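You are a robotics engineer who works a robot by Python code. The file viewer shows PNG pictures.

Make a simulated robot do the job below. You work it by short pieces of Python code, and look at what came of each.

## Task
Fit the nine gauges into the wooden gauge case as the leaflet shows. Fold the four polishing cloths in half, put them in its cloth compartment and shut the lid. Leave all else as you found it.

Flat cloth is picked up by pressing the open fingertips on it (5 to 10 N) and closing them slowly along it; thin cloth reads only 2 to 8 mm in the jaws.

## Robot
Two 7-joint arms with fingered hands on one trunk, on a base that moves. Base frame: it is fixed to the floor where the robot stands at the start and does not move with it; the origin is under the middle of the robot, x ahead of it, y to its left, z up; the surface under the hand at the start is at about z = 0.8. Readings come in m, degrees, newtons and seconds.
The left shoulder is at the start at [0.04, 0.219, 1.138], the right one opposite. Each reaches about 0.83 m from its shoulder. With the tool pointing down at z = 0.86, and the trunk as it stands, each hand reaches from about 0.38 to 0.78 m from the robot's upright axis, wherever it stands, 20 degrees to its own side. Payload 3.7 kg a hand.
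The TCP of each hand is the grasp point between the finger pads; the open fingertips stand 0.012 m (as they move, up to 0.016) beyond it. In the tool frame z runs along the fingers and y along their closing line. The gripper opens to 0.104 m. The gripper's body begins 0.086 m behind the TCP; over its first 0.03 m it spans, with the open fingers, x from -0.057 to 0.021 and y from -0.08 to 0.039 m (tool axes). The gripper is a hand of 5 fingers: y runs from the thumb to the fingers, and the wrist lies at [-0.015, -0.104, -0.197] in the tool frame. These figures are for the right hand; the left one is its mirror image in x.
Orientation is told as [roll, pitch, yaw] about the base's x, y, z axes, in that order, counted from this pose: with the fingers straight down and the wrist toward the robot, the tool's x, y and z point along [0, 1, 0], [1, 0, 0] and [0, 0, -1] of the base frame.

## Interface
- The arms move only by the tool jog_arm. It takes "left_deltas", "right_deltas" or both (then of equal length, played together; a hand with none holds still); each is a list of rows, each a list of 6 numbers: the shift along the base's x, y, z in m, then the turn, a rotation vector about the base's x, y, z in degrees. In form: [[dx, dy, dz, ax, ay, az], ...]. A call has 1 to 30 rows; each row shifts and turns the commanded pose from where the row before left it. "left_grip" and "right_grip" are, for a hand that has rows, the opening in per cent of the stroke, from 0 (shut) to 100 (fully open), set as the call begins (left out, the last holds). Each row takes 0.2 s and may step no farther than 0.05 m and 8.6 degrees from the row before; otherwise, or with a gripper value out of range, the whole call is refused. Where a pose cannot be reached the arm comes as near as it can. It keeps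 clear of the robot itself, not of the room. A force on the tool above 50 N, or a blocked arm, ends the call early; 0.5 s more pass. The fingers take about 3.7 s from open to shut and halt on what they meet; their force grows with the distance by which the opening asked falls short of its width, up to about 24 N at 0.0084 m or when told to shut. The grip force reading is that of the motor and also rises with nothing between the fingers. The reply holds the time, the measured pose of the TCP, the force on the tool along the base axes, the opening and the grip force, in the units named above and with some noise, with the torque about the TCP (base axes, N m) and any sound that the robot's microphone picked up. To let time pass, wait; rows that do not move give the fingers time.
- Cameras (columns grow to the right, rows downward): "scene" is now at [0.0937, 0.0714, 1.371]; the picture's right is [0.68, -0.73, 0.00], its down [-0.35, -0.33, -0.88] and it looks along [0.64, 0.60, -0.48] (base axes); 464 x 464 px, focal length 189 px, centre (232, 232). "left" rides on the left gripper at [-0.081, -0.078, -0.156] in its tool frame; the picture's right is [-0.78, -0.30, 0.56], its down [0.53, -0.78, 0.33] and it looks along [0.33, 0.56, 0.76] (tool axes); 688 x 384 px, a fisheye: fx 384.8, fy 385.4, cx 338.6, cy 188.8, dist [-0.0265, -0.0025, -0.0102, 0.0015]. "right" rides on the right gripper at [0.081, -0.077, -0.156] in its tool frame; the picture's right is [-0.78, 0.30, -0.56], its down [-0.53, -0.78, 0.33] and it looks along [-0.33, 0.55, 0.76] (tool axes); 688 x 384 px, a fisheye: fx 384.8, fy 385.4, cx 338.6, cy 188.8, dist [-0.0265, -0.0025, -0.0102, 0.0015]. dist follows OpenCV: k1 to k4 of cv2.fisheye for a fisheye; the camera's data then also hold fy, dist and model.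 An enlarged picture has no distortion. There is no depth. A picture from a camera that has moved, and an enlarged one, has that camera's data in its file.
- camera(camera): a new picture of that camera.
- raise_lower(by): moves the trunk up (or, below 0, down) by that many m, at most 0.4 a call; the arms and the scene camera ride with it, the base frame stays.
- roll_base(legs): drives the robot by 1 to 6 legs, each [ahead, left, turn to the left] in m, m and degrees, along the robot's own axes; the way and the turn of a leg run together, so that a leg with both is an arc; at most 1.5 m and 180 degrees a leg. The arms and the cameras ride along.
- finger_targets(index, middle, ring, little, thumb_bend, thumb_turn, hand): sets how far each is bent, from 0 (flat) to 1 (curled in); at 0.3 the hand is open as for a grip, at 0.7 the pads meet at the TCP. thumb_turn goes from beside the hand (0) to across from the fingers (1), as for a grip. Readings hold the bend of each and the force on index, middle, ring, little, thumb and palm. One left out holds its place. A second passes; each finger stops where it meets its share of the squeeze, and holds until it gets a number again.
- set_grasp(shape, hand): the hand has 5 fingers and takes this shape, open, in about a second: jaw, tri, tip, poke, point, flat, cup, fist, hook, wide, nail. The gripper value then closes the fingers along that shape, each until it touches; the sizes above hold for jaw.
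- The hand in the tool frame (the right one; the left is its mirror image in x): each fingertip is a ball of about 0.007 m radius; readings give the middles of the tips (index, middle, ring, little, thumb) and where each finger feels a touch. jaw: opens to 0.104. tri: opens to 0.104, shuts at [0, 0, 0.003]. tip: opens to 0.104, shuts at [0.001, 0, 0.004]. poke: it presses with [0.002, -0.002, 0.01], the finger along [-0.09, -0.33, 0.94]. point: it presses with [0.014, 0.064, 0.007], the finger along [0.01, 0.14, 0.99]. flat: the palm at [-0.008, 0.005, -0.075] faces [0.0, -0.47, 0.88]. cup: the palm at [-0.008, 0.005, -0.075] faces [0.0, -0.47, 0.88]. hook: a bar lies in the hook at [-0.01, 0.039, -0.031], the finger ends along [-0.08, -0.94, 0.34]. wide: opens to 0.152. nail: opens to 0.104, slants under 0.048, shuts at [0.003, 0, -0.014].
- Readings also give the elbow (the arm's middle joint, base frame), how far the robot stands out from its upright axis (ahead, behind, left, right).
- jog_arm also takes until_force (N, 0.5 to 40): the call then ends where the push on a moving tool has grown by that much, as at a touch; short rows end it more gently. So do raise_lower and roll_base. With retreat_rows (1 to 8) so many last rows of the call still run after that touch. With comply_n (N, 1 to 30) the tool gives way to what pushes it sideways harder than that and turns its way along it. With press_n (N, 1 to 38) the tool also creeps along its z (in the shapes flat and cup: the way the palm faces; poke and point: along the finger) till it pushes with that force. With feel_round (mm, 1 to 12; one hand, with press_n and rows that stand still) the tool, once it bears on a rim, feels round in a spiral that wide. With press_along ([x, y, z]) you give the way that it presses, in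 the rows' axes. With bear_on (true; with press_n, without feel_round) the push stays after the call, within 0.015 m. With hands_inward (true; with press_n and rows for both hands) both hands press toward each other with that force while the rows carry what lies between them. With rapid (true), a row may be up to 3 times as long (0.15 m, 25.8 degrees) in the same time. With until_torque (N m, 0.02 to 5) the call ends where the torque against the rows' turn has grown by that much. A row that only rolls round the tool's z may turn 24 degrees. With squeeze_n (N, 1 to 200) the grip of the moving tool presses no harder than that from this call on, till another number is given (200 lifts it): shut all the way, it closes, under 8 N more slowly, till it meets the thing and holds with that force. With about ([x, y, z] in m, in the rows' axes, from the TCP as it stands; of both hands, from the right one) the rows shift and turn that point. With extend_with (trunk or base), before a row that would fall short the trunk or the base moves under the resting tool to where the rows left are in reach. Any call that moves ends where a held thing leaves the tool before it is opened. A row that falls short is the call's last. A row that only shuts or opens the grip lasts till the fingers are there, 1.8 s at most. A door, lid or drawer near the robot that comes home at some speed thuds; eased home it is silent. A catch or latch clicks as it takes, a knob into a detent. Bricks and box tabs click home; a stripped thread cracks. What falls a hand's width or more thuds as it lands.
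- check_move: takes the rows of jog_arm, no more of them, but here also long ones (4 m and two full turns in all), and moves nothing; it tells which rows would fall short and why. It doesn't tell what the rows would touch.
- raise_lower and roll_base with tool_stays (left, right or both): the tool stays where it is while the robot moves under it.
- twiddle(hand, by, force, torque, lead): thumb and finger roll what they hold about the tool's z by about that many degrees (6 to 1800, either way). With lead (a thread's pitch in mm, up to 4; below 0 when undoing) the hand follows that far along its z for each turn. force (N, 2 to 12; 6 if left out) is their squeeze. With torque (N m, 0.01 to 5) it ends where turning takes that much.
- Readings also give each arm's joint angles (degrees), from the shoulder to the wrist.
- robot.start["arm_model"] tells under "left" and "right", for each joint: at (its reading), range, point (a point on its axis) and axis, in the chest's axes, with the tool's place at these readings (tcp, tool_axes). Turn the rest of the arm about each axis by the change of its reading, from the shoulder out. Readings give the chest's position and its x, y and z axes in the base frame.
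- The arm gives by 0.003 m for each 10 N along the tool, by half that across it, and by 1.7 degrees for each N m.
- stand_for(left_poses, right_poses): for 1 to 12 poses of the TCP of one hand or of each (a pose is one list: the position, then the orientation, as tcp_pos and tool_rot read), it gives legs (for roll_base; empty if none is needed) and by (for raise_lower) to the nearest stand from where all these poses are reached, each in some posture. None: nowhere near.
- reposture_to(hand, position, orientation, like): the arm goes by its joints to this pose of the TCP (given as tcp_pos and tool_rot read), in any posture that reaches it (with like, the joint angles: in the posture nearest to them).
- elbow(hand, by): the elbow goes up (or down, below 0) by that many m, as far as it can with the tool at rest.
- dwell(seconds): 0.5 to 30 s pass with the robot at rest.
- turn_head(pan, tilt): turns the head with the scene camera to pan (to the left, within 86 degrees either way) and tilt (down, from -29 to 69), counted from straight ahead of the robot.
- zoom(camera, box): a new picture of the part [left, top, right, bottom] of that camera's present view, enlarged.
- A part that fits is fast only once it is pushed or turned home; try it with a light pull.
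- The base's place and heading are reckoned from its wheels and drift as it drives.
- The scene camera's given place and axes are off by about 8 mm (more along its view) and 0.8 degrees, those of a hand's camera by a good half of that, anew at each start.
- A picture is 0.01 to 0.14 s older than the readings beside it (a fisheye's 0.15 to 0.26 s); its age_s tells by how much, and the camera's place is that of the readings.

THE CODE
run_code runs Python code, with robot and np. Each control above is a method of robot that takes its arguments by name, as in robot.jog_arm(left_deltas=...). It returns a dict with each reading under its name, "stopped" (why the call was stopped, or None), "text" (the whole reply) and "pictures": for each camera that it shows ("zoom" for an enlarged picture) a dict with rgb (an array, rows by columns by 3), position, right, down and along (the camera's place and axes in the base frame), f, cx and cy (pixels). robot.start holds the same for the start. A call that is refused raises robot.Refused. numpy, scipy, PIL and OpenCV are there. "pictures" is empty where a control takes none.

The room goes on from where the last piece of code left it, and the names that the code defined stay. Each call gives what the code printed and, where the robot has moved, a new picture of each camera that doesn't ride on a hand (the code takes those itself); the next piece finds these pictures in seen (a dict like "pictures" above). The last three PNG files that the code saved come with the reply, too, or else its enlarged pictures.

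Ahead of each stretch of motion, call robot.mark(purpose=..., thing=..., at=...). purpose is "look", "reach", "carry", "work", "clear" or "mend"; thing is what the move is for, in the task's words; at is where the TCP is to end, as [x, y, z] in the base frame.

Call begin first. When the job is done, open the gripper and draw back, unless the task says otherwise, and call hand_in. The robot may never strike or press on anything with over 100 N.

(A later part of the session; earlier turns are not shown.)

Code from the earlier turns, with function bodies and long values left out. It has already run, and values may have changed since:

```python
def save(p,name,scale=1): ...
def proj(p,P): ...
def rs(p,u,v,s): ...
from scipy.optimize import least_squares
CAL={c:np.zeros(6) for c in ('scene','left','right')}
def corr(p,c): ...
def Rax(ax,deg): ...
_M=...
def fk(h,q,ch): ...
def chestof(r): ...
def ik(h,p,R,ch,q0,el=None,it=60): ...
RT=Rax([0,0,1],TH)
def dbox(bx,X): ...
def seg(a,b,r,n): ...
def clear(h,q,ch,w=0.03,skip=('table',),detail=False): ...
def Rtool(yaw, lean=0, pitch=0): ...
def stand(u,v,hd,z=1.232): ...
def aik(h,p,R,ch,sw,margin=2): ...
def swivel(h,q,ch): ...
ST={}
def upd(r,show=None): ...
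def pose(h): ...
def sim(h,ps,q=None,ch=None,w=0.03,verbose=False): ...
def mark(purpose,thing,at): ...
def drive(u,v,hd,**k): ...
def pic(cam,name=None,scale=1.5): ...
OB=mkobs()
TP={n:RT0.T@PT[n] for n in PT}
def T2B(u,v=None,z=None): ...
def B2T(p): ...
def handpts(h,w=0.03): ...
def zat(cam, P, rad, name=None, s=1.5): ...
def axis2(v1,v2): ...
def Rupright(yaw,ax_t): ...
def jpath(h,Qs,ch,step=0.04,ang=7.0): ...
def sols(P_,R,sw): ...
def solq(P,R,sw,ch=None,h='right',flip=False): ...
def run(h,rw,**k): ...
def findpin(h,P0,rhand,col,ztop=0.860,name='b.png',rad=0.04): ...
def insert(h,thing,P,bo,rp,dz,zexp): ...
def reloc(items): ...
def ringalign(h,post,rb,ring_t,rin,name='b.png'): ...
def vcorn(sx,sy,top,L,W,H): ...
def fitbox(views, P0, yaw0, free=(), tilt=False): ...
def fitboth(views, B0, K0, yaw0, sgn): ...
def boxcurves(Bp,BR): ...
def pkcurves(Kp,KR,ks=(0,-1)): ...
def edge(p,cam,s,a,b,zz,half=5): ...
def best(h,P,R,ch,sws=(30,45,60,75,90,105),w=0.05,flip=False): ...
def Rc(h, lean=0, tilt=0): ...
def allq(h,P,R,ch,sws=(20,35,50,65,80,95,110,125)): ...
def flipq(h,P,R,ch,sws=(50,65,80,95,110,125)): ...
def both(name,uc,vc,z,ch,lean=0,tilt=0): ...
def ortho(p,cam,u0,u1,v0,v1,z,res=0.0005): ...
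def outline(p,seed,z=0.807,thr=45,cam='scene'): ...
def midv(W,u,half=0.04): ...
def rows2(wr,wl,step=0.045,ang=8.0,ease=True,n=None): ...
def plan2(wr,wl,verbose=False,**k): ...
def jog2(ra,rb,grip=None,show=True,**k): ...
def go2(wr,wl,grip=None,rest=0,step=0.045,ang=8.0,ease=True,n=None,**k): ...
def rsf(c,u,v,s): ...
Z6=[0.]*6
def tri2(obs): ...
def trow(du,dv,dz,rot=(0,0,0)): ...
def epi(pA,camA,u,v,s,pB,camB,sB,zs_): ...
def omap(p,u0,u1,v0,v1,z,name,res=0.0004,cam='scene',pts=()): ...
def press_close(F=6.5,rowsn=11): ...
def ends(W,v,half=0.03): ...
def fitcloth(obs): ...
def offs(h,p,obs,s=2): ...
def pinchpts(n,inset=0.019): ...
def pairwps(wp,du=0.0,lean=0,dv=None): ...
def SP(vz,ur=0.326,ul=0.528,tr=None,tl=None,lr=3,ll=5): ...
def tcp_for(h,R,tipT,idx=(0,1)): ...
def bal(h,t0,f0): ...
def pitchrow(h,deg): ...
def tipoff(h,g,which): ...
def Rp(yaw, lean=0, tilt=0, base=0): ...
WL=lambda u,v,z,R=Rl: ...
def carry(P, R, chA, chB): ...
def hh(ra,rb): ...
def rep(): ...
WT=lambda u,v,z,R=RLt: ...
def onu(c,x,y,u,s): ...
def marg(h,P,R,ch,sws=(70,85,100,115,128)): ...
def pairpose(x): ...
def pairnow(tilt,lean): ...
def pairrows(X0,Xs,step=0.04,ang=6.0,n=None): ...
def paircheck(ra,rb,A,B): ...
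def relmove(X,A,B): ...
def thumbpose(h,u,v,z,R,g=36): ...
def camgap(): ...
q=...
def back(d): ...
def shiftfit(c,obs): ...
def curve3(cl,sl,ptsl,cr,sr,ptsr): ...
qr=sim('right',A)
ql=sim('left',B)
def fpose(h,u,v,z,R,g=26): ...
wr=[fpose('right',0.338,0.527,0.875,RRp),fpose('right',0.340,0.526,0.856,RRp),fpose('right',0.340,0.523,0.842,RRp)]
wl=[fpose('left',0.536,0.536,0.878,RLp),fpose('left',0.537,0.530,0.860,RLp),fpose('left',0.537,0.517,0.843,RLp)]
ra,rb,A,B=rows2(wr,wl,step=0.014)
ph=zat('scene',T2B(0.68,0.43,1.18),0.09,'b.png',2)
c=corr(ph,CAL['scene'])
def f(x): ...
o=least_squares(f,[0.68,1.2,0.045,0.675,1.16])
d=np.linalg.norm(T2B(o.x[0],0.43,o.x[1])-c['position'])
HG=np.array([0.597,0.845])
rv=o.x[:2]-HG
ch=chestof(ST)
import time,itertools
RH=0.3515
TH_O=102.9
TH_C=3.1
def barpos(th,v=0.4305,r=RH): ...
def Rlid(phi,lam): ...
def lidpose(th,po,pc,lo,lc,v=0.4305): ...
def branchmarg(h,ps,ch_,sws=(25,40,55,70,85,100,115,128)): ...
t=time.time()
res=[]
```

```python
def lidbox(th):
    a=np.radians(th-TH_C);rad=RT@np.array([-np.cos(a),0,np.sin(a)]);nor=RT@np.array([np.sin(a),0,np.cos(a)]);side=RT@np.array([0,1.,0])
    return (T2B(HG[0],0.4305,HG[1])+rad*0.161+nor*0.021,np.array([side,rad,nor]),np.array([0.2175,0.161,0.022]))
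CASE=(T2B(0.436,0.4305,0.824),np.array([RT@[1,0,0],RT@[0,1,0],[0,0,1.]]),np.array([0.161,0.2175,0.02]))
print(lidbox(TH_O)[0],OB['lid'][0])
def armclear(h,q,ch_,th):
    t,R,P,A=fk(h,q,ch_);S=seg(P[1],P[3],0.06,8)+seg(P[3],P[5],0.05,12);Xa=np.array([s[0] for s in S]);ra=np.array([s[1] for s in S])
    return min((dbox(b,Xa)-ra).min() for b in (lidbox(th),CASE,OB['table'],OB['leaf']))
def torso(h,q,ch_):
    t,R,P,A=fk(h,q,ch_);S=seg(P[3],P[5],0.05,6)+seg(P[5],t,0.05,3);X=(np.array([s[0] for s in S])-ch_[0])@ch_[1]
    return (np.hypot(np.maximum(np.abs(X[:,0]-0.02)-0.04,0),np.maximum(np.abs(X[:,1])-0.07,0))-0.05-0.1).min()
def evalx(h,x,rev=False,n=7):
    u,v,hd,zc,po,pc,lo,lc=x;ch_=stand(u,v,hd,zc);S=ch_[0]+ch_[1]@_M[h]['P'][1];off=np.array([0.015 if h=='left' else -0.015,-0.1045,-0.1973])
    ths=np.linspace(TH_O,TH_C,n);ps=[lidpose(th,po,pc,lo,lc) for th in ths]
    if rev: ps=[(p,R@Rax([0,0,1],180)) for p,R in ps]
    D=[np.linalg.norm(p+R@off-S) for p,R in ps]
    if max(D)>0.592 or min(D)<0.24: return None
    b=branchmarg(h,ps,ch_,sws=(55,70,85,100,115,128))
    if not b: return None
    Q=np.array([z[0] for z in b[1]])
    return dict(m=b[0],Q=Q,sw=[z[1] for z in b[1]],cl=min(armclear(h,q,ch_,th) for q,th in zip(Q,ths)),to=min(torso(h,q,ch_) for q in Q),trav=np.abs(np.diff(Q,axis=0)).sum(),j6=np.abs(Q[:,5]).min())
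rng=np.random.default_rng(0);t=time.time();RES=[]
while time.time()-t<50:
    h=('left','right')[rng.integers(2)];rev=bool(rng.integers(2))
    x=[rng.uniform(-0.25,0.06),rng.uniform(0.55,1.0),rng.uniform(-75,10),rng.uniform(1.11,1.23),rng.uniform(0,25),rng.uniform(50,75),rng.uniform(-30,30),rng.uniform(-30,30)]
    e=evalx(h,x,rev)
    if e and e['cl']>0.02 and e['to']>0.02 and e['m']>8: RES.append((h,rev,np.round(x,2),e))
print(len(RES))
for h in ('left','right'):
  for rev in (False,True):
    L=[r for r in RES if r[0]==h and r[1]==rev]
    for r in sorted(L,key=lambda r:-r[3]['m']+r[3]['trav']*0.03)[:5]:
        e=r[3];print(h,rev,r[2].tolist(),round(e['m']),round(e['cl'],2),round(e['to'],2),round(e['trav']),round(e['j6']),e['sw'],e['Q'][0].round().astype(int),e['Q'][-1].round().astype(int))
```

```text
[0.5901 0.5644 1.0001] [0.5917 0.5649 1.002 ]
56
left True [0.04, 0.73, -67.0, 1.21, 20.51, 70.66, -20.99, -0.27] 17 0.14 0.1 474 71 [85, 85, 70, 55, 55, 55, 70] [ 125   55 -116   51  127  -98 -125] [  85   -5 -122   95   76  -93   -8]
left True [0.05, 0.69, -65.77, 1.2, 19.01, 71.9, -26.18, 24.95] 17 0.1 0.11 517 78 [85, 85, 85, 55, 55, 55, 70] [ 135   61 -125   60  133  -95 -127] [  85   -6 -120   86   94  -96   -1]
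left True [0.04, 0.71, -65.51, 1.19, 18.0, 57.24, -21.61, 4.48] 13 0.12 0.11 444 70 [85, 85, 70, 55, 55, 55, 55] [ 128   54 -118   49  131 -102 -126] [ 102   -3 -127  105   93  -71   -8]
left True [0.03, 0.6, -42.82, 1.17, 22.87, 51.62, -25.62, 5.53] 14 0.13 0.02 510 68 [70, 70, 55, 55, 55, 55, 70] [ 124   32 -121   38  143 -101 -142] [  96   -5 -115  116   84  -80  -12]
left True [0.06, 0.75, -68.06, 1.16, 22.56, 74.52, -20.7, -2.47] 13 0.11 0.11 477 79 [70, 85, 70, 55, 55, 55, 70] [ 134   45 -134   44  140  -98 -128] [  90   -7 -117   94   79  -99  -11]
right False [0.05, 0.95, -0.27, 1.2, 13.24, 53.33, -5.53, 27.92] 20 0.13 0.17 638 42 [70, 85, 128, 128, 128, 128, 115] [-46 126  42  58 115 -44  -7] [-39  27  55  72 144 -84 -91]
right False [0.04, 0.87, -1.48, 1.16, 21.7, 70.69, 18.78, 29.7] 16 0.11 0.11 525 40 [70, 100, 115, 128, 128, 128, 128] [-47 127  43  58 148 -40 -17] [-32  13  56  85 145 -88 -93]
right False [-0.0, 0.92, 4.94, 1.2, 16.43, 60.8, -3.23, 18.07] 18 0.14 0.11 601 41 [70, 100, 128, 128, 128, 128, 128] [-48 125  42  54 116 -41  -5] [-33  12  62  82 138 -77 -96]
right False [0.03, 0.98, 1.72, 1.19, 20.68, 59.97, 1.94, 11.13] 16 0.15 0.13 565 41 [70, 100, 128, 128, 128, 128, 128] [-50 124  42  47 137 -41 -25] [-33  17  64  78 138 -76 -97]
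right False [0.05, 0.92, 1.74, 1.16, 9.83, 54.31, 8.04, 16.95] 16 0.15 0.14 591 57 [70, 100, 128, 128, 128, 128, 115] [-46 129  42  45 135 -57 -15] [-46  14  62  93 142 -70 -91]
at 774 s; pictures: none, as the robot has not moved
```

```python
for h,st in (('right',(-0.08,0.72,-10,1.2)),('right',(-0.3,0.72,-10,1.2)),('left',(-0.02,0.62,-50,1.2)),('left',(-0.25,0.62,-50,1.2))):
    ch_=stand(*st);print(h,st)
    for th in (102.9,80,55,30,3.1):
        p,R=lidpose(th,20,55,-15 if h=='left' else 0,-15 if h=='left' else 0)
        a=sorted(allq(h,p,R,ch_,sws=(55,70,85,100,115,128)),key=lambda x:-x[0])
        print('  ',th,a[:3])
```

```text
right (-0.08, 0.72, -10, 1.2)
   102.9 [(13, 55, [107, 3, -125, 15, 128, -42, -2]), (13, 70, [105, 4, -110, 15, 112, -43, -1]), (13, 85, [104, 5, -95, 15, 97, -45, 0])]
   80 [(52, 100, [96, 43, -77, 92, 51, -57, 47]), (50, 85, [110, 44, -97, 92, 56, -48, 55]), (49, 115, [83, 39, -57, 92, 45, -66, 38])]
   55 [(12, 55, [-32, 131, 27, 132, 12, -45, 117]), (12, 70, [-45, 120, 45, 132, 20, -49, 98]), (12, 70, [135, 60, -135, 132, 20, -49, 98])]
   30 []
   3.1 [(23, 55, [40, 66, -113, 121, 103, 79, -52]), (23, 55, [40, 66, -113, 121, -77, -79, 128]), (23, 70, [9, 67, -76, 121, 97, 66, -54])]
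right (-0.3, 0.72, -10, 1.2)
   102.9 []
   80 []
   55 [(59, 100, [86, 36, -78, 78, 33, -40, 53]), (55, 115, [76, 32, -60, 78, 31, -45, 41]), (51, 85, [97, 36, -96, 78, 34, -34, 67])]
   30 [(39, 85, [79, 51, -97, 105, -14, -45, 102]), (39, 100, [61, 50, -74, 105, -10, -42, 84]), (39, 115, [46, 45, -53, 105, -5, -41, 66])]
   3.1 [(52, 115, [23, 40, -53, 92, 109, 33, -63]), (52, 115, [23, 40, -53, 92, -72, -33, 118]), (52, 128, [14, 34, -39, 92, 105, 24, -68])]
left (-0.02, 0.62, -50, 1.2)
   102.9 [(37, 85, [122, 60, -109, 98, 50, -78, 91]), (34, 85, [122, 60, -109, 98, -130, 78, -89]), (28, 100, [99, 61, -79, 98, 42, -87, 83])]
   80 [(18, 70, [-43, 127, 57, 126, -129, 95, -63]), (18, 70, [-43, 127, 57, 126, 51, -95, 117]), (18, 70, [137, 53, -123, 126, -129, 95, -63])]
   55 []
   30 []
   3.1 []
left (-0.25, 0.62, -50, 1.2)
   102.9 []
   80 [(44, 100, [97, 59, -80, 82, 34, -71, 77]), (40, 85, [115, 58, -107, 82, 42, -65, 85]), (39, 115, [81, 55, -55, 82, 25, -76, 67])]
   55 [(24, 85, [103, 63, -102, 118, 20, -91, 106]), (20, 100, [76, 62, -69, 118, 12, -95, 93]), (18, 115, [56, 55, -44, 118, 4, -97, 80])]
   30 [(15, 128, [25, 40, -43, 129, 143, 100, -101]), (15, 128, [25, 40, -43, 129, -37, -100, 79]), (8, 115, [37, 47, -57, 129, 151, 107, -90])]
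   3.1 [(17, 128, [16, 34, -62, 105, 118, 98, -74]), (17, 128, [16, 34, -62, 105, -62, -98, 106]), (8, 115, [27, 37, -77, 105, 126, 107, -68])]
at 774 s; pictures: none, as the robot has not moved
```

```python
def follow(h,ps,ch_,q0,sws=np.arange(70,129,6.0),jump=28):
    L=_M[h]['lim'];mg=lambda q:np.minimum(q-L[:,0],L[:,1]-q).min()
    Q=[(q,sw) for sw in sws for q in aik(h,*ps[0],ch_,sw) if q[0]>40 and q[5]<0]
    best=[(mg(q),0,[(q,sw)]) for q,sw in Q]
    for p,R in ps[1:]:
        nb=[]
        for sw in sws:
            for q in aik(h,p,R,ch_,sw):
                c=[(min(m,mg(q)),max(j,np.abs(pth[-1][0]-q).max()),pth+[(q,sw)]) for m,j,pth in best if np.abs(pth[-1][0]-q).max()<jump]
                if c: nb.append(max(c,key=lambda x:x[0]-0.5*x[1]))
        best=nb
        if not best: return None
    return max(best,key=lambda x:x[0]-0.5*x[1])
def evaly(x,n=11):
    h='right';u,v,hd,zc,po,pc,lo,lc=x;ch_=stand(u,v,hd,zc);S=ch_[0]+ch_[1]@_M[h]['P'][1];off=np.array([-0.015,-0.1045,-0.1973])
    ths=np.linspace(TH_O,TH_C,n);ps=[lidpose(th,po,pc,lo,lc) for th in ths]
    D=[np.linalg.norm(p+R@off-S) for p,R in ps]
    if max(D)>0.585 or min(D)<0.24: return None
    b=follow(h,ps,ch_,None,jump=40)
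    if not b: return None
    Q=np.array([z[0] for z in b[2]])
    return dict(m=b[0],j=b[1],Q=Q,sw=[z[1] for z in b[2]],cl=min(armclear(h,q,ch_,th) for q,th in zip(Q,ths)),to=min(torso(h,q,ch_) for q in Q),trav=np.abs(np.diff(Q,axis=0)).sum(),j6=np.abs(Q[:,5]).min(),D=max(D))
lo_=np.array([-0.1,0.8,-35,1.11,5,50,-25,-25]);hi_=np.array([0.06,1.0,5,1.225,25,70,25,25])
sc=lambda e:-1e3 if e is None else min(e['m'],30)-0.5*e['j']+min(e['to'],0.08)*100+min(e['j6'],40)*0.2
x=np.array([0.03,0.94,-10,1.22,20,55,0,5.]);e=evaly(x);print(sc(e));t=time.time();k=0
while time.time()-t<50:
    y=np.clip(x+rng.normal(size=8)*(hi_-lo_)*0.08,lo_,hi_);f_=evaly(y);k+=1
    if sc(f_)>sc(e): x,e=y,f_
print(k,x.round(3).tolist(),{a:np.round(b,2) for a,b in e.items() if a!='Q'});print(e['Q'].round().astype(int))
```

```text
18.378608426281
661 [0.06, 0.937, -20.691, 1.225, 25.0, 50.137, -5.803, 24.852] {'m': np.float64(29.74), 'j': np.float64(27.24), 'sw': array([106., 118., 124., 124., 124., 124., 118., 118., 118., 124., 124.]), 'cl': np.float64(0.14), 'to': np.float64(0.19), 'trav': np.float64(646.67), 'j6': np.float64(40.71), 'D': np.float64(0.56)}
[[ 93  34 -73  53  77 -44  -2]
 [ 81  45 -55  73  69 -51   3]
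 [ 68  53 -39  88  70 -55   4]
 [ 51  61 -24  99  75 -52   3]
 [ 25  65   0 108  83 -49  -3]
 [ -2  62  23 113  93 -46 -14]
 [-24  59  37 113 110 -41 -32]
 [-31  51  39 110 122 -45 -51]
 [-32  44  37 103 131 -52 -67]
 [-26  36  34  92 131 -64 -76]
 [-20  34  28  76 134 -73 -88]]
at 774 s; pictures: none, as the robot has not moved
```

```python
XL=[0.045,0.935,-18,1.225,20,54,6,18];e=evaly(XL);print({a:np.round(b,2) for a,b in e.items() if a!='Q'});print(e['Q'].round().astype(int))
for th in (TH_O,80,50,25,TH_C):
    p,R=lidpose(th,*XL[4:]);out=[]
    for w in (0.012,0.03,0.04):
        X,r=handpts('right',w);X=X@R.T+p+R[:,2]*0.003;out.append([round((dbox(b,X)-r).min(),3) for b in (lidbox(th),CASE,OB['table'])])
    print(th,out)
wr=[(T2B(0.337,0.536,0.875),Rp(16,5,14,-89)),(T2B(0.355,0.51,0.95),Rp(30,3,8,-89)),(T2B(0.385,0.485,1.02),Rtool(-45))]
wl=[(T2B(0.535,0.54,0.87),Rp(-5,5,14,-89)),(T2B(0.50,0.64,0.935),Rp(2,3,6,-89)),(T2B(0.43,0.775,0.955),Rtool(-68))]
ra,rb,A,B=rows2(wr,wl,step=0.035);paircheck(ra,rb,A,B);print(hh(A,B))
qr=sim('right',A);ql=sim('left',B);q=qr
for s in np.linspace(0,1,9)[1:]:
    ch_=stand(0.0234+s*0.0216,0.934,-55+37*s,1.114);q,er=ik('right',*A[-1],ch_,q);print(q.round(0),round(er,4),round(swivel('right',q,ch_)),clear('right',q,ch_)[0].round(3),clear('left',ql,ch_)[0].round(3),hh([A[-1]],[fk('left',ql,ch_)[:2]]))
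```

```text
Traceback (most recent call last):
  File "code422", line 1, in <module>
    XL=[0.045,0.935,-18,1.225,20,54,6,18];e=evaly(XL);print({a:np.round(b,2) for a,b in e.items() if a!='Q'});print(e['Q'].round().astype(int))
                                                                                        ^^^^^^^
AttributeError: 'NoneType' object has no attribute 'items'
at 774 s; pictures: none, as the robot has not moved
```

```python
for XL in ([0.06,0.93,-20,1.225,22,53,0,20],[0.06,0.92,-20,1.225,22,53,5,20],[0.05,0.92,-18,1.225,23,52,0,20],[0.06,0.91,-20,1.225,22,53,10,22],[0.06,0.93,-20,1.225,24,52,5,15],[0.06,0.93,-25,1.225,23,52,0,20]):
    e=evaly(XL);print(XL,e and {a:np.round(b,2) for a,b in e.items() if a not in('Q','sw')})
XL=[0.06,0.93,-20,1.225,23,52,2,18]
for th in (TH_O,80,50,25,TH_C):
    p,R=lidpose(th,*XL[4:]);out=[]
    for w in (0.012,0.03,0.04):
        X,r=handpts('right',w);X=X@R.T+p+R[:,2]*0.003;out.append([round(float((dbox(b,X)-r).min()),3) for b in (lidbox(th),CASE,OB['table'])])
    print(th,out)
wr=[(T2B(0.337,0.536,0.875),Rp(16,5,14,-89)),(T2B(0.355,0.51,0.95),Rp(30,3,8,-89)),(T2B(0.385,0.485,1.02),Rtool(-45))]
wl=[(T2B(0.535,0.54,0.87),Rp(-5,5,14,-89)),(T2B(0.50,0.64,0.935),Rp(2,3,6,-89)),(T2B(0.43,0.775,0.955),Rtool(-68))]
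ra,rb,A,B=rows2(wr,wl,step=0.035);paircheck(ra,rb,A,B);print(np.array(hh(A,B)))
qr=sim('right',A);ql=sim('left',B);q=qr
for s in np.linspace(0,1,9)[1:]:
    ch_=stand(0.0234+s*0.036,0.934,-55+35*s,1.114);q,er=ik('right',*A[-1],ch_,q);print(q.round(0),round(er,4),round(swivel('right',q,ch_)),clear('right',q,ch_)[0].round(3),clear('left',ql,ch_)[0].round(3),hh([A[-1]],[fk('left',ql,ch_)[:2]]))
```

```text
[0.06, 0.93, -20, 1.225, 22, 53, 0, 20] {'m': np.float64(28.21), 'j': np.float64(28.18), 'cl': np.float64(0.15), 'to': np.float64(0.17), 'trav': np.float64(682.83), 'j6': np.float64(34.64), 'D': np.float64(0.57)}
[0.06, 0.92, -20, 1.225, 22, 53, 5, 20] {'m': np.float64(27.65), 'j': np.float64(28.03), 'cl': np.float64(0.15), 'to': np.float64(0.17), 'trav': np.float64(670.81), 'j6': np.float64(39.93), 'D': np.float64(0.58)}
[0.05, 0.92, -18, 1.225, 23, 52, 0, 20] {'m': np.float64(25.98), 'j': np.float64(29.07), 'cl': np.float64(0.15), 'to': np.float64(0.17), 'trav': np.float64(688.05), 'j6': np.float64(33.61), 'D': np.float64(0.57)}
[0.06, 0.91, -20, 1.225, 22, 53, 10, 22] {'m': np.float64(28.04), 'j': np.float64(27.67), 'cl': np.float64(0.14), 'to': np.float64(0.17), 'trav': np.float64(719.7), 'j6': np.float64(40.0), 'D': np.float64(0.58)}
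[0.06, 0.93, -20, 1.225, 24, 52, 5, 15] {'m': np.float64(27.43), 'j': np.float64(27.77), 'cl': np.float64(0.15), 'to': np.float64(0.17), 'trav': np.float64(667.51), 'j6': np.float64(38.79), 'D': np.float64(0.58)}
[0.06, 0.93, -25, 1.225, 23, 52, 0, 20] None
102.9 [[0.008, 0.331, 0.363], [0.003, 0.326, 0.36], [0.0, 0.323, 0.358]]
80 [[0.011, 0.327, 0.366], [0.008, 0.322, 0.361], [0.007, 0.32, 0.359]]
50 [[0.011, 0.249, 0.288], [0.011, 0.243, 0.282], [0.01, 0.24, 0.279]]
25 [[0.008, 0.127, 0.166], [0.004, 0.121, 0.16], [0.002, 0.118, 0.156]]
3.1 [[0.006, 0.02, 0.036], [0.0, 0.025, 0.029], [-0.003, 0.028, 0.025]]
sim worst (np.float64(0.204), 'table/arm', 0) err 0.0001 end q [107.  11. -95.  79.  74. -73.  63.] sw 78 rows 11
sim worst (np.float64(0.016), 'lid/hand', 0) err 0.0 end q [ 35.  66. -17. 143.  66. -92.  44.] sw 116 rows 11
hands 0.002
every row is in reach
[0.011 0.006 0.002 0.008 0.028 0.056 0.08  0.107 0.13  0.152 0.163]
sim worst (np.float64(0.204), 'table/arm', 0) err 0.0001 end q [107.  11. -95.  79.  74. -73.  63.] sw 78 rows 11
sim worst (np.float64(0.016), 'lid/hand', 0) err 0.0 end q [ 35.  66. -17. 143.  66. -92.  44.] sw 116 rows 11
[108.  17. -96.  84.  74. -74.  65.] 0.0 79 0.207 0.158 [np.float64(0.192)]
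[108.  24. -97.  90.  73. -75.  68.] 0.0 79 0.207 0.158 [np.float64(0.222)]
[110.  30. -98.  95.  72. -77.  71.] 0.0 80 0.207 0.158 [np.float64(0.243)]
[111.  37. -98. 101.  72. -79.  73.] 0.0 81 0.207 0.158 [np.float64(0.265)]
[112.  44. -99. 106.  71. -81.  75.] 0.0 82 0.207 0.158 [np.float64(0.288)]
[ 114.   51. -100.  111.   71.  -84.   76.] 0.0 84 0.207 0.159 [np.float64(0.311)]
[ 115.   59. -100.  116.   70.  -86.   77.] 0.0 86 0.207 0.163 [np.float64(0.335)]
[ 117.   66. -101.  120.   70.  -89.   77.] 0.0 89 0.207 0.17 [np.float64(0.358)]
at 774 s; pictures: scene
```

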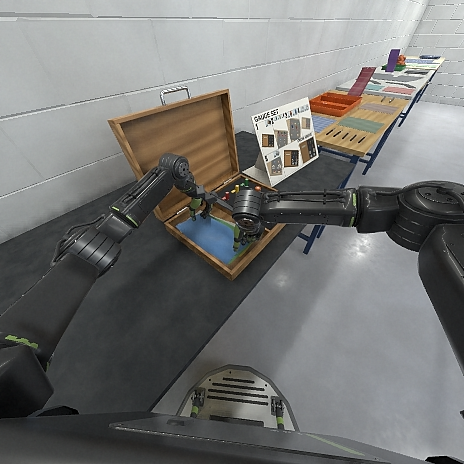

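```python
wr=[(T2B(0.334,0.536,0.875),Rp(16,5,14,-89)),(T2B(0.342,0.505,0.95),Rp(30,3,8,-89)),(T2B(0.385,0.48,1.02),Rtool(-45))]
wl=[(T2B(0.536,0.545,0.87),Rp(-5,5,14,-89)),(T2B(0.525,0.63,0.925),Rp(2,3,6,-89)),(T2B(0.50,0.73,0.94),Rp(14,2,6,-89))]
ra,rb,A,B=rows2(wr,wl,step=0.035);paircheck(ra,rb,A,B);print(np.array(hh(A,B)))
assert min(hh(A,B))>0.004
mark('clear','blue polishing cloth',A[-1][0])
jog2(ra+[Z6],rb+[Z6])
M=T2B(0.44,0.50,0.83)
pa=zat('right',M,0.2,'a.png',1.5);pc=zat('scene',M,0.24,'c.png',2);omap(pc,0.26,0.61,0.42,0.66,0.826,'b.png',res=0.0004)
```

```text
sim worst (np.float64(0.207), 'table/arm', 0) err 0.0 end q [107.  11. -95.  78.  74. -72.  62.] sw 78 rows 9
sim worst (np.float64(0.015), 'lid/hand', 0) err 0.0 end q [ 45.  59. -27. 122.  65. -92.  22.] sw 120 rows 9
hands 0.012
every row is in reach
[0.013 0.012 0.017 0.033 0.06  0.08  0.1   0.123 0.134]
right T [0.3856 0.4805 1.0185] rot [0.4, 0.4, -34.5] F [-1.1, 0.4, 0.6] w 0.0284 gf 0.1 ff [0.1, 0.0, 0.1, 0.0, 0.0, 0.0] q [106.3, 11.3, -94.0, 78.2, 74.4, -72.7, 61.1] sw 80
left T [0.5003 0.7302 0.9388] rot [3.4, 5.6, -64.6] F [0.0, 0.0, 0.4] w 0.0277 gf 0.1 ff [0.0, 0.0, 0.1, 0.0, 0.1, 0.0] q [45.3, 57.6, -26.8, 121.9, 64.2, -93.6, 22.5] sw 121
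>> None ["left joints allow a turn about the tool's z of: [190.0, -150.0]", "right joints allow a turn about the tool's z of: [80.0, -90.0]"]
at 776 s; pictures: scene, a.png, c.png, b.png
```

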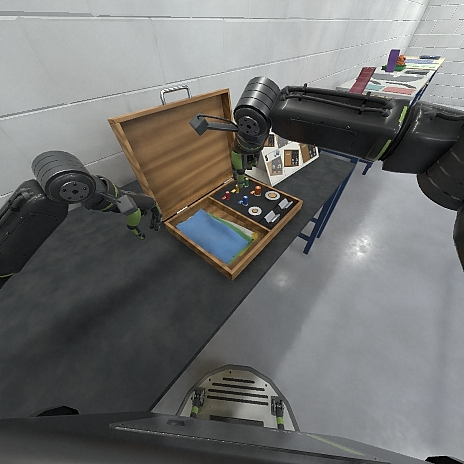

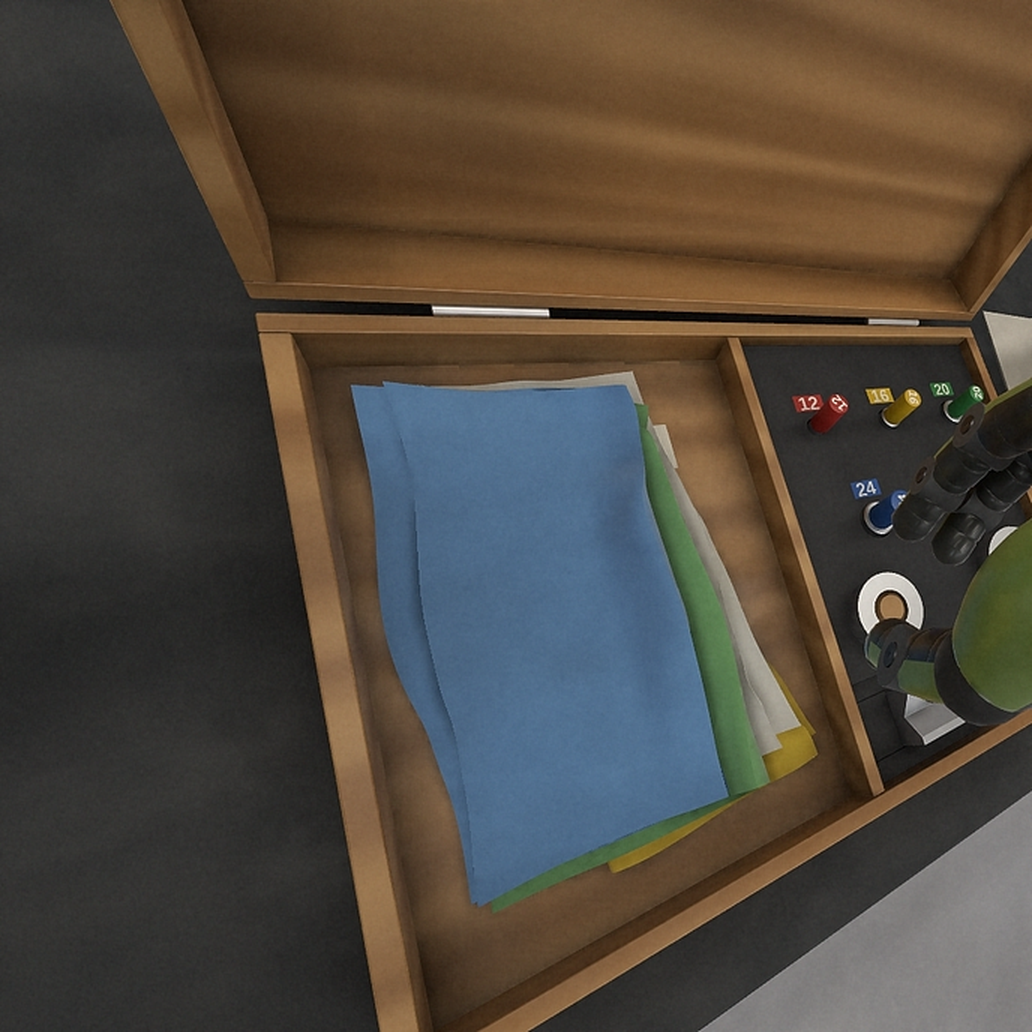

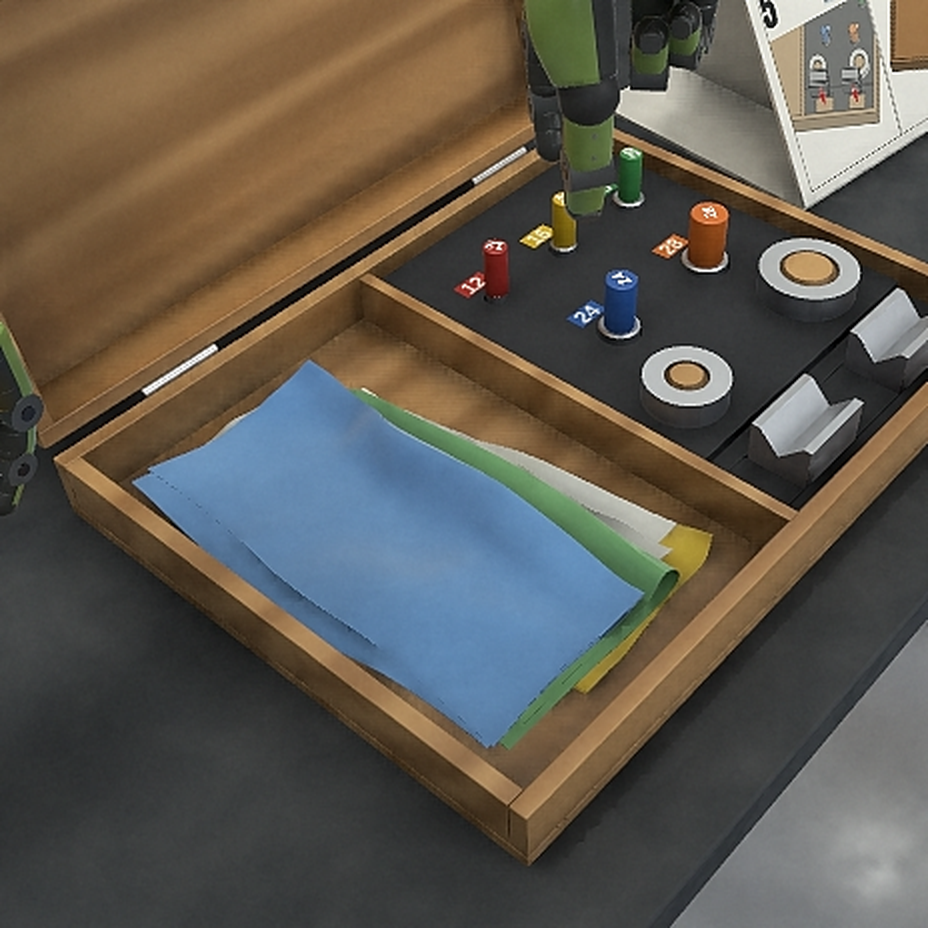

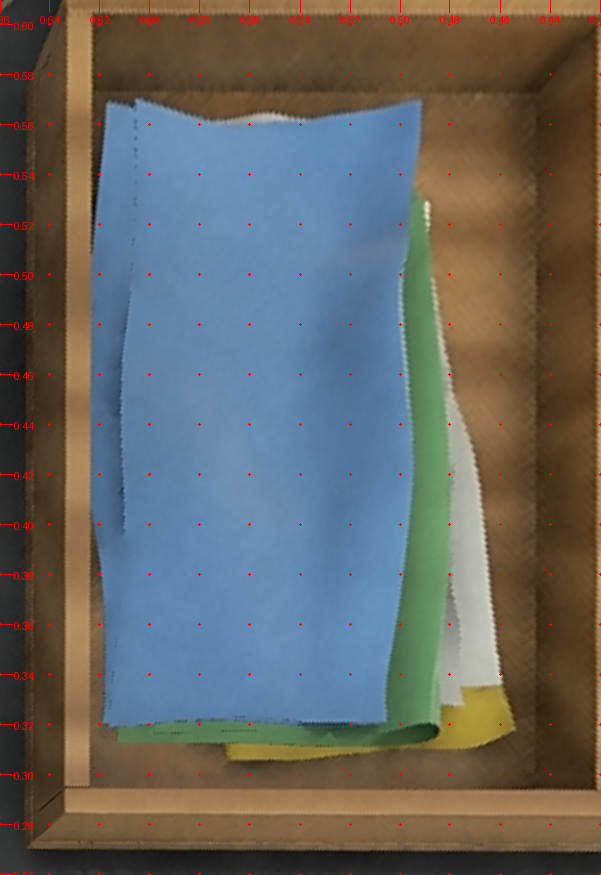

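```python
zat('scene',T2B(0.43,0.32,0.84),0.14,'a.png',2);zat('scene',T2B(0.52,-0.05,0.94),0.2,'b.png',2);pic('right','c.png',2);
```

```text
at 776 s; pictures: a.png, b.png, c.png
```

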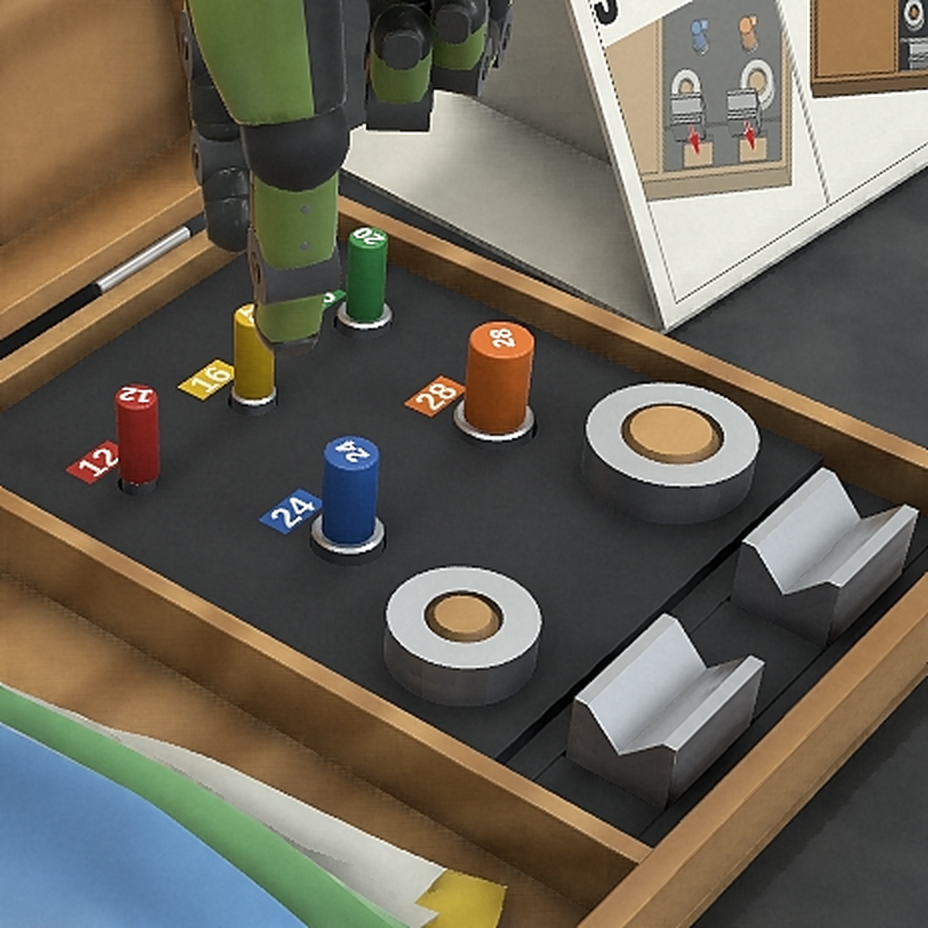

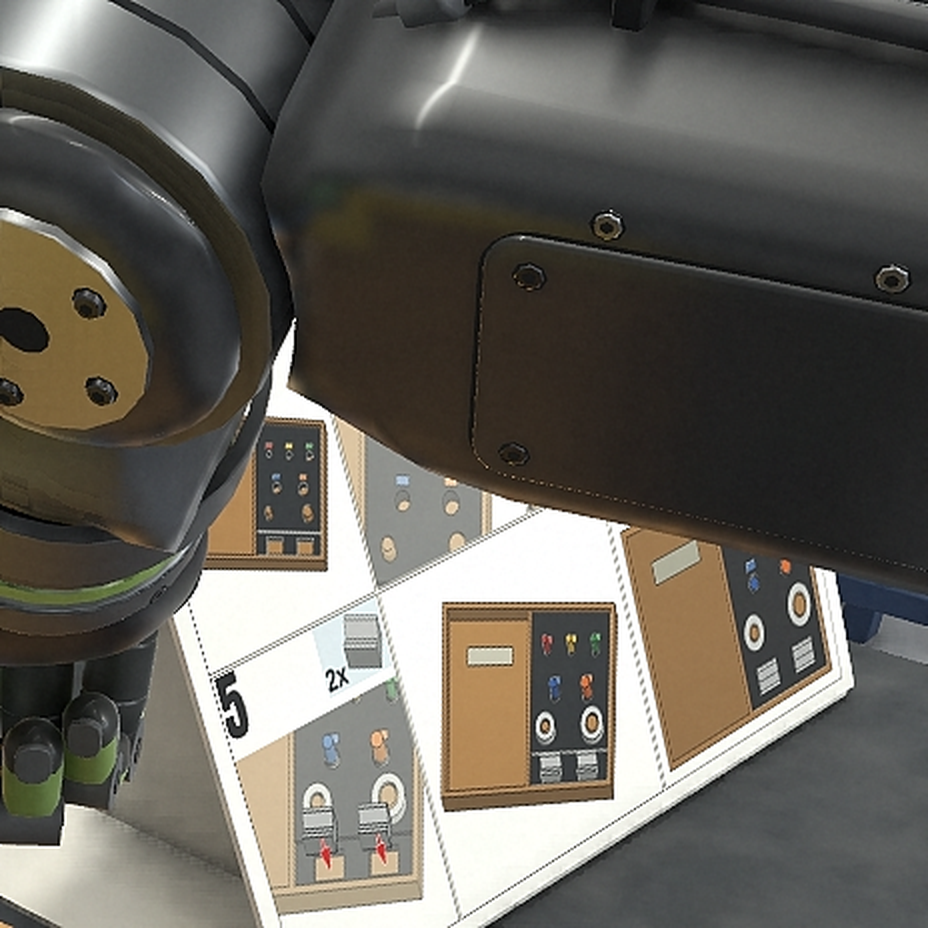

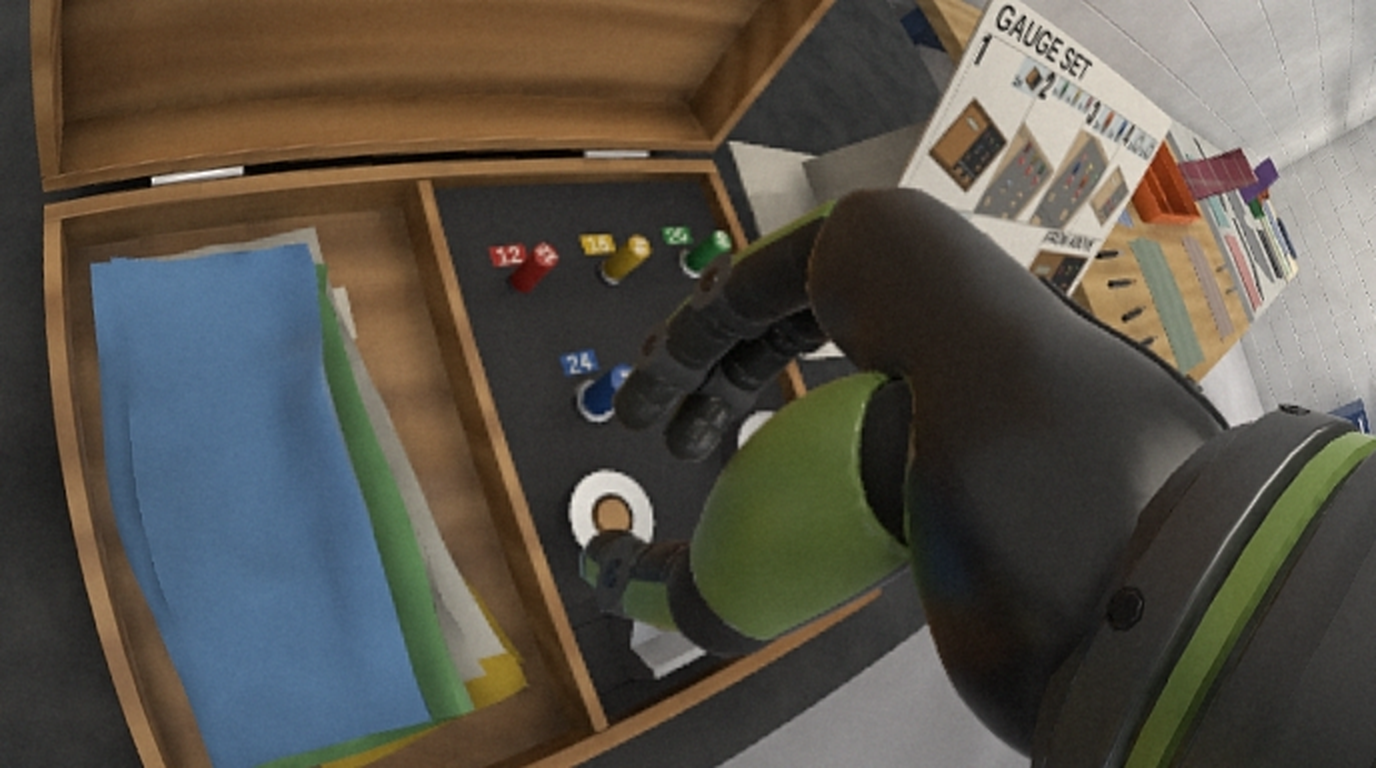

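```python
mark('reach','lid of the gauge case',barpos(TH_O))
drive(0.06,0.925,-20,tool_stays='right')
print(ST['chest position'],ST['trunk travel left (down, up)'])
up=min(1.225-ST['chest position'][2],ST['trunk travel left (down, up)'][1]-0.005)
upd(robot.raise_lower(by=float(up)),'rl')
upd(robot.turn_head(pan=-28,tilt=32))
print(ST['chest position'])
pa=pic('scene','a.png',2)
c=corr(pa,CAL['scene'])
for k in ['postB','postS','caseFL','divF','caseBL','leafUL','lidTRi']:
    print(k,(np.array(proj(c,T2B(*TP[k])))*2).round())
```

```text
base [0.0568 0.9246] -21.00215525422786 t 781.7
[-0.0719, 0.945, 1.1129] [-0.351, 0.121]
right T [0.3752 0.4738 1.1298] rot [0.2, 0.2, -35.5] F [-1.1, -0.6, 0.6] w 0.0284 gf 0.0 ff [0.0, 0.0, 0.1, 0.1, 0.0, 0.1] q [115.4, 67.1, -98.3, 121.5, 70.2, -89.8, 77.1] sw 90
left T [0.5687 1.0197 1.0511] rot [3.4, 5.7, -30.9] F [-0.2, -0.1, 0.6] w 0.0277 gf 0.1 ff [0.1, 0.1, 0.0, 0.1, 0.1, 0.1] q [45.1, 57.5, -26.7, 121.8, 64.2, -93.6, 22.4] sw 121
[-0.0709, 0.9451, 1.2247]
postB [560. 561.]
postS [530. 596.]
caseFL [490. 762.]
divF [563. 646.]
caseBL [355. 622.]
leafUL [517. 422.]
lidTRi [482. 386.]
at 785 s; pictures: scene, a.png
```

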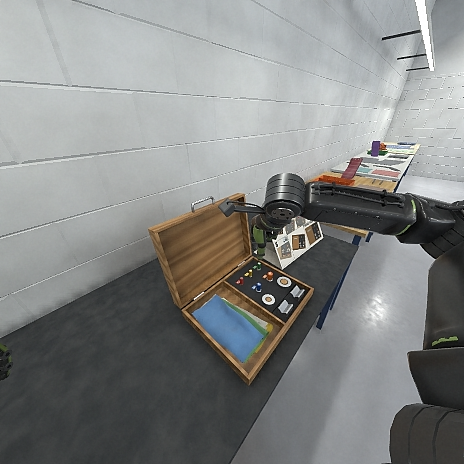

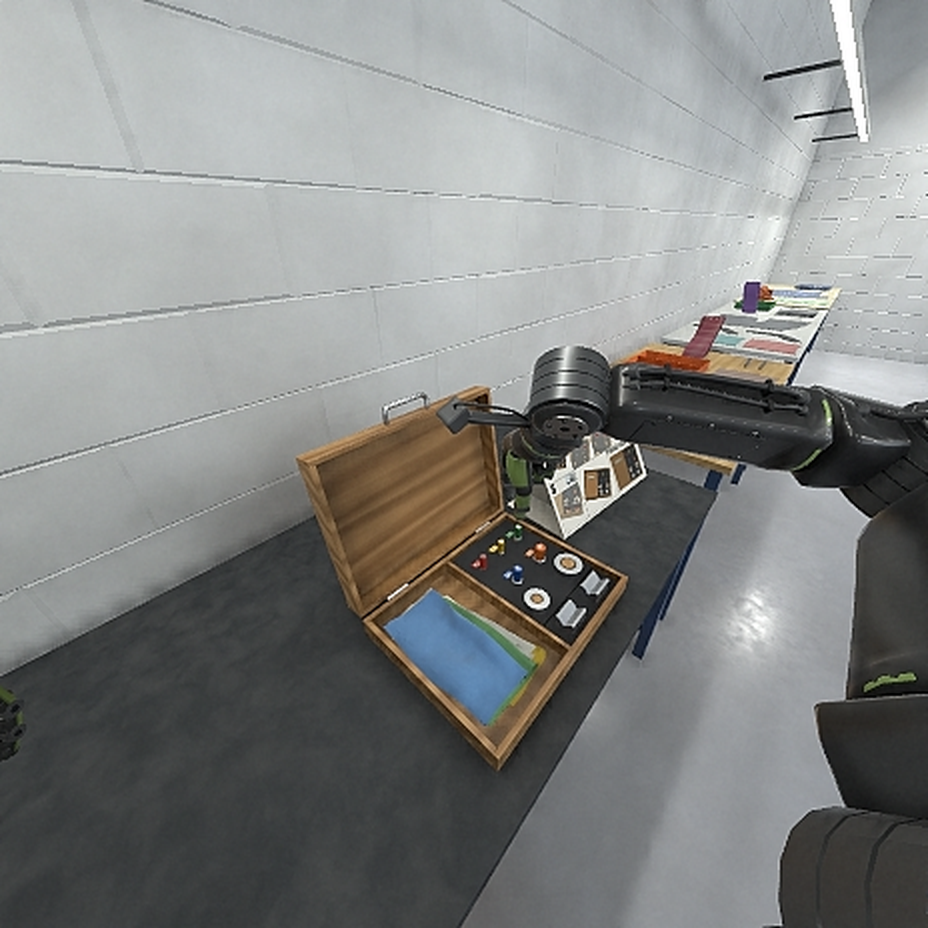

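```python
pa=robot.zoom(camera='scene',box=[170,245,320,395])['pictures']['zoom'];save(pa,'a.png',2)
pb=robot.zoom(camera='scene',box=[140,160,260,280])['pictures']['zoom'];save(pb,'b.png',2)
```

```text
at 785 s; pictures: a.png, b.png
```

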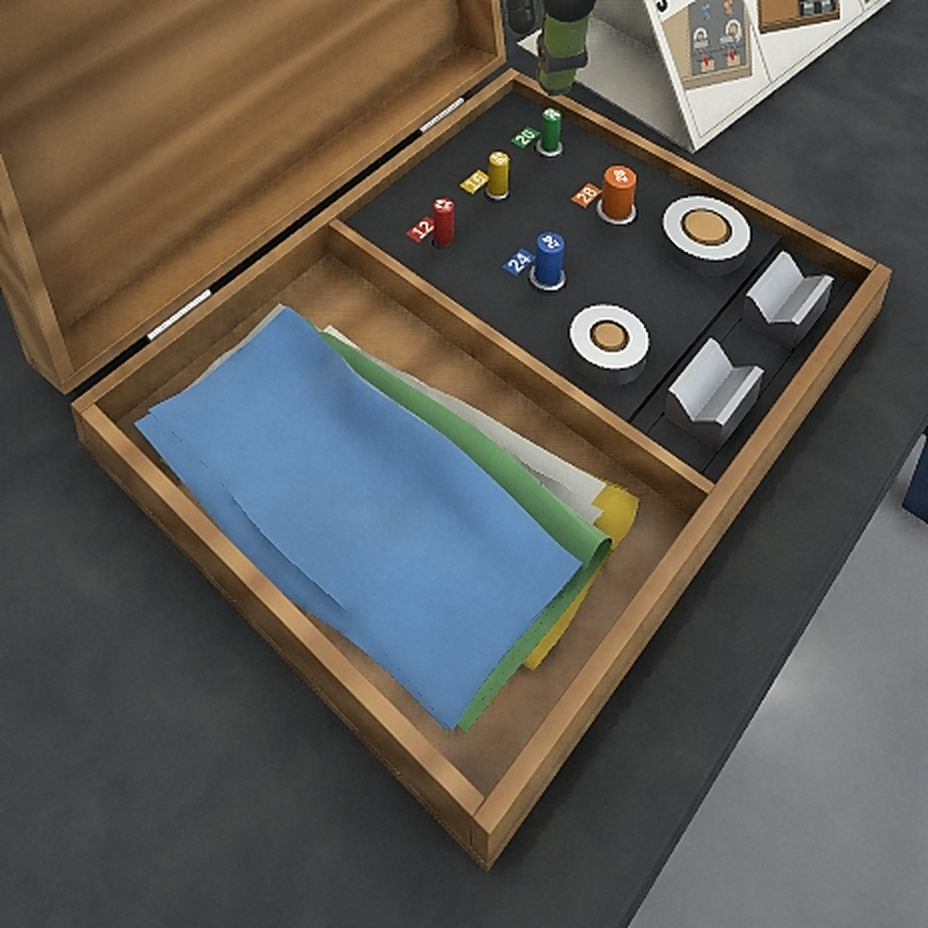

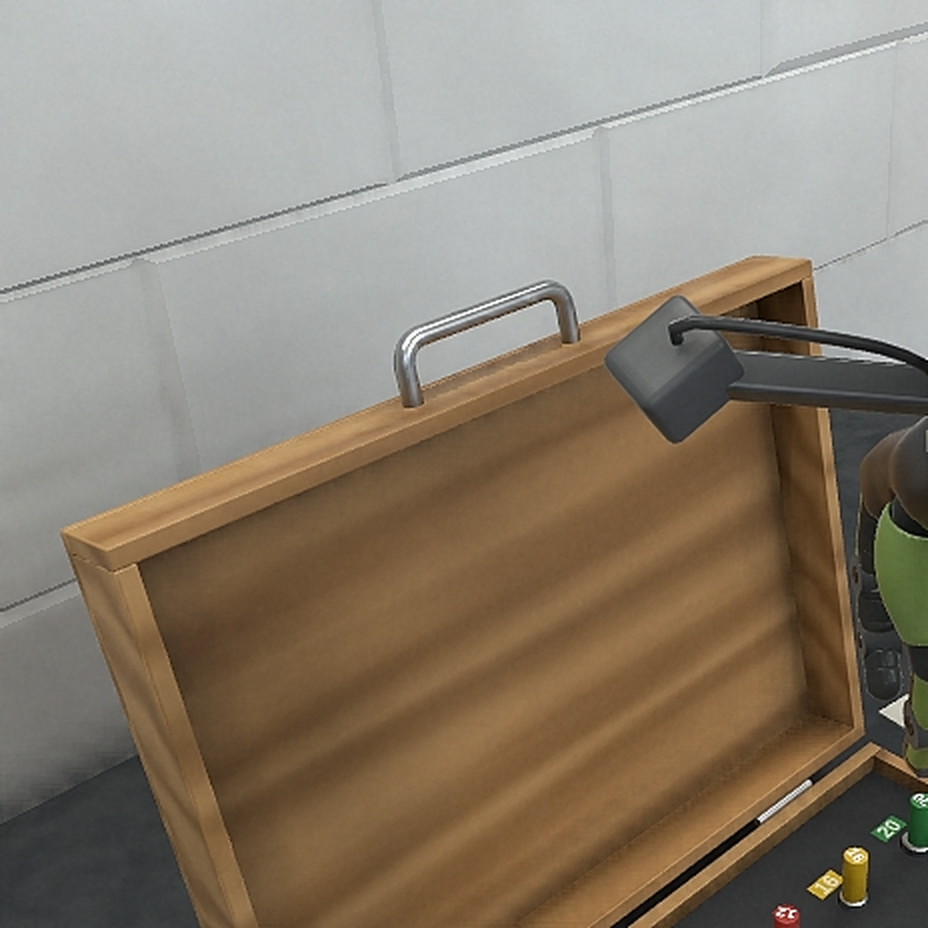

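```python
c0=corr(ph,CAL['scene'])
def rayT(c,x,y,s): o,d=rs(c,x,y,s);return B2T(o),RT.T@d
old=[rayT(c0,x,y,2) for x,y in ((311,474),(624,406),(346,623),(654,539))]
reloc([('caseFL','scene',pa,489,833,2),('divF','scene',pa,707,492,2),((0.2753,0.2142,0.843),'scene',pa,891,269,2),('caseBL','scene',pa,72,404,2),('caseBR','scene',pa,513,68,2),('postB','scene',pa,706,226,2),('postS','scene',pa,609,335,2),('lidTRi','scene',pb,811,261,2),('lidTRo','scene',pb,752,257,2)])
c=corr(pb,CAL['scene']);new=[rayT(c,x,y,2) for x,y in ((402,345),(561,285),(412,403),(570,341))]
def f(x):
    ub,zb,w,u0,z0,vc=x;P=np.array([(ub,vc+w,zb),(ub,vc-w,zb),(u0,vc+w,z0),(u0,vc-w,z0)]);r=[]
    for rays in (old,new):
        for p,(o,d) in zip(P,rays): r+=list(np.cross(p-o,d)*1000)
    return r+[(vc-0.4305)*300]
o=least_squares(f,[0.68,1.19,0.049,0.675,1.16,0.43]);print(o.x,np.abs(o.fun).max())
for n,(x,y),vv in (('TLi',(109,549),0.648),('TLo',(62,529),0.648),('TRi',(811,261),0.213),('TRo',(752,257),0.213)):
    oo,d=rayT(c,x,y,2);t=(vv-oo[1])/d[1];print(n,(oo+t*d).round(4))
print(B2T(pose('right')[0]))
```

```text
frame [9.4395 0.0158 0.0209] was 10.302155254227857 [0.0324 0.0255] res mm [3.9 3.5 0.6 1.9 3.7 1.4 1.8 2.7 2.7]
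base [0.0599 0.927 ] -20.139470705791467
[0.6829 1.186  0.0496 0.6801 1.1568 0.4261] 1.4408454668381476
TLi [0.6377 0.648  1.173 ]
TLo [0.6775 0.648  1.1661]
TRi [0.6542 0.213  1.1602]
TRo [0.6987 0.213  1.152 ]
[0.3857 0.4811 1.1306]
at 785 s; pictures: none, as the robot has not moved
```

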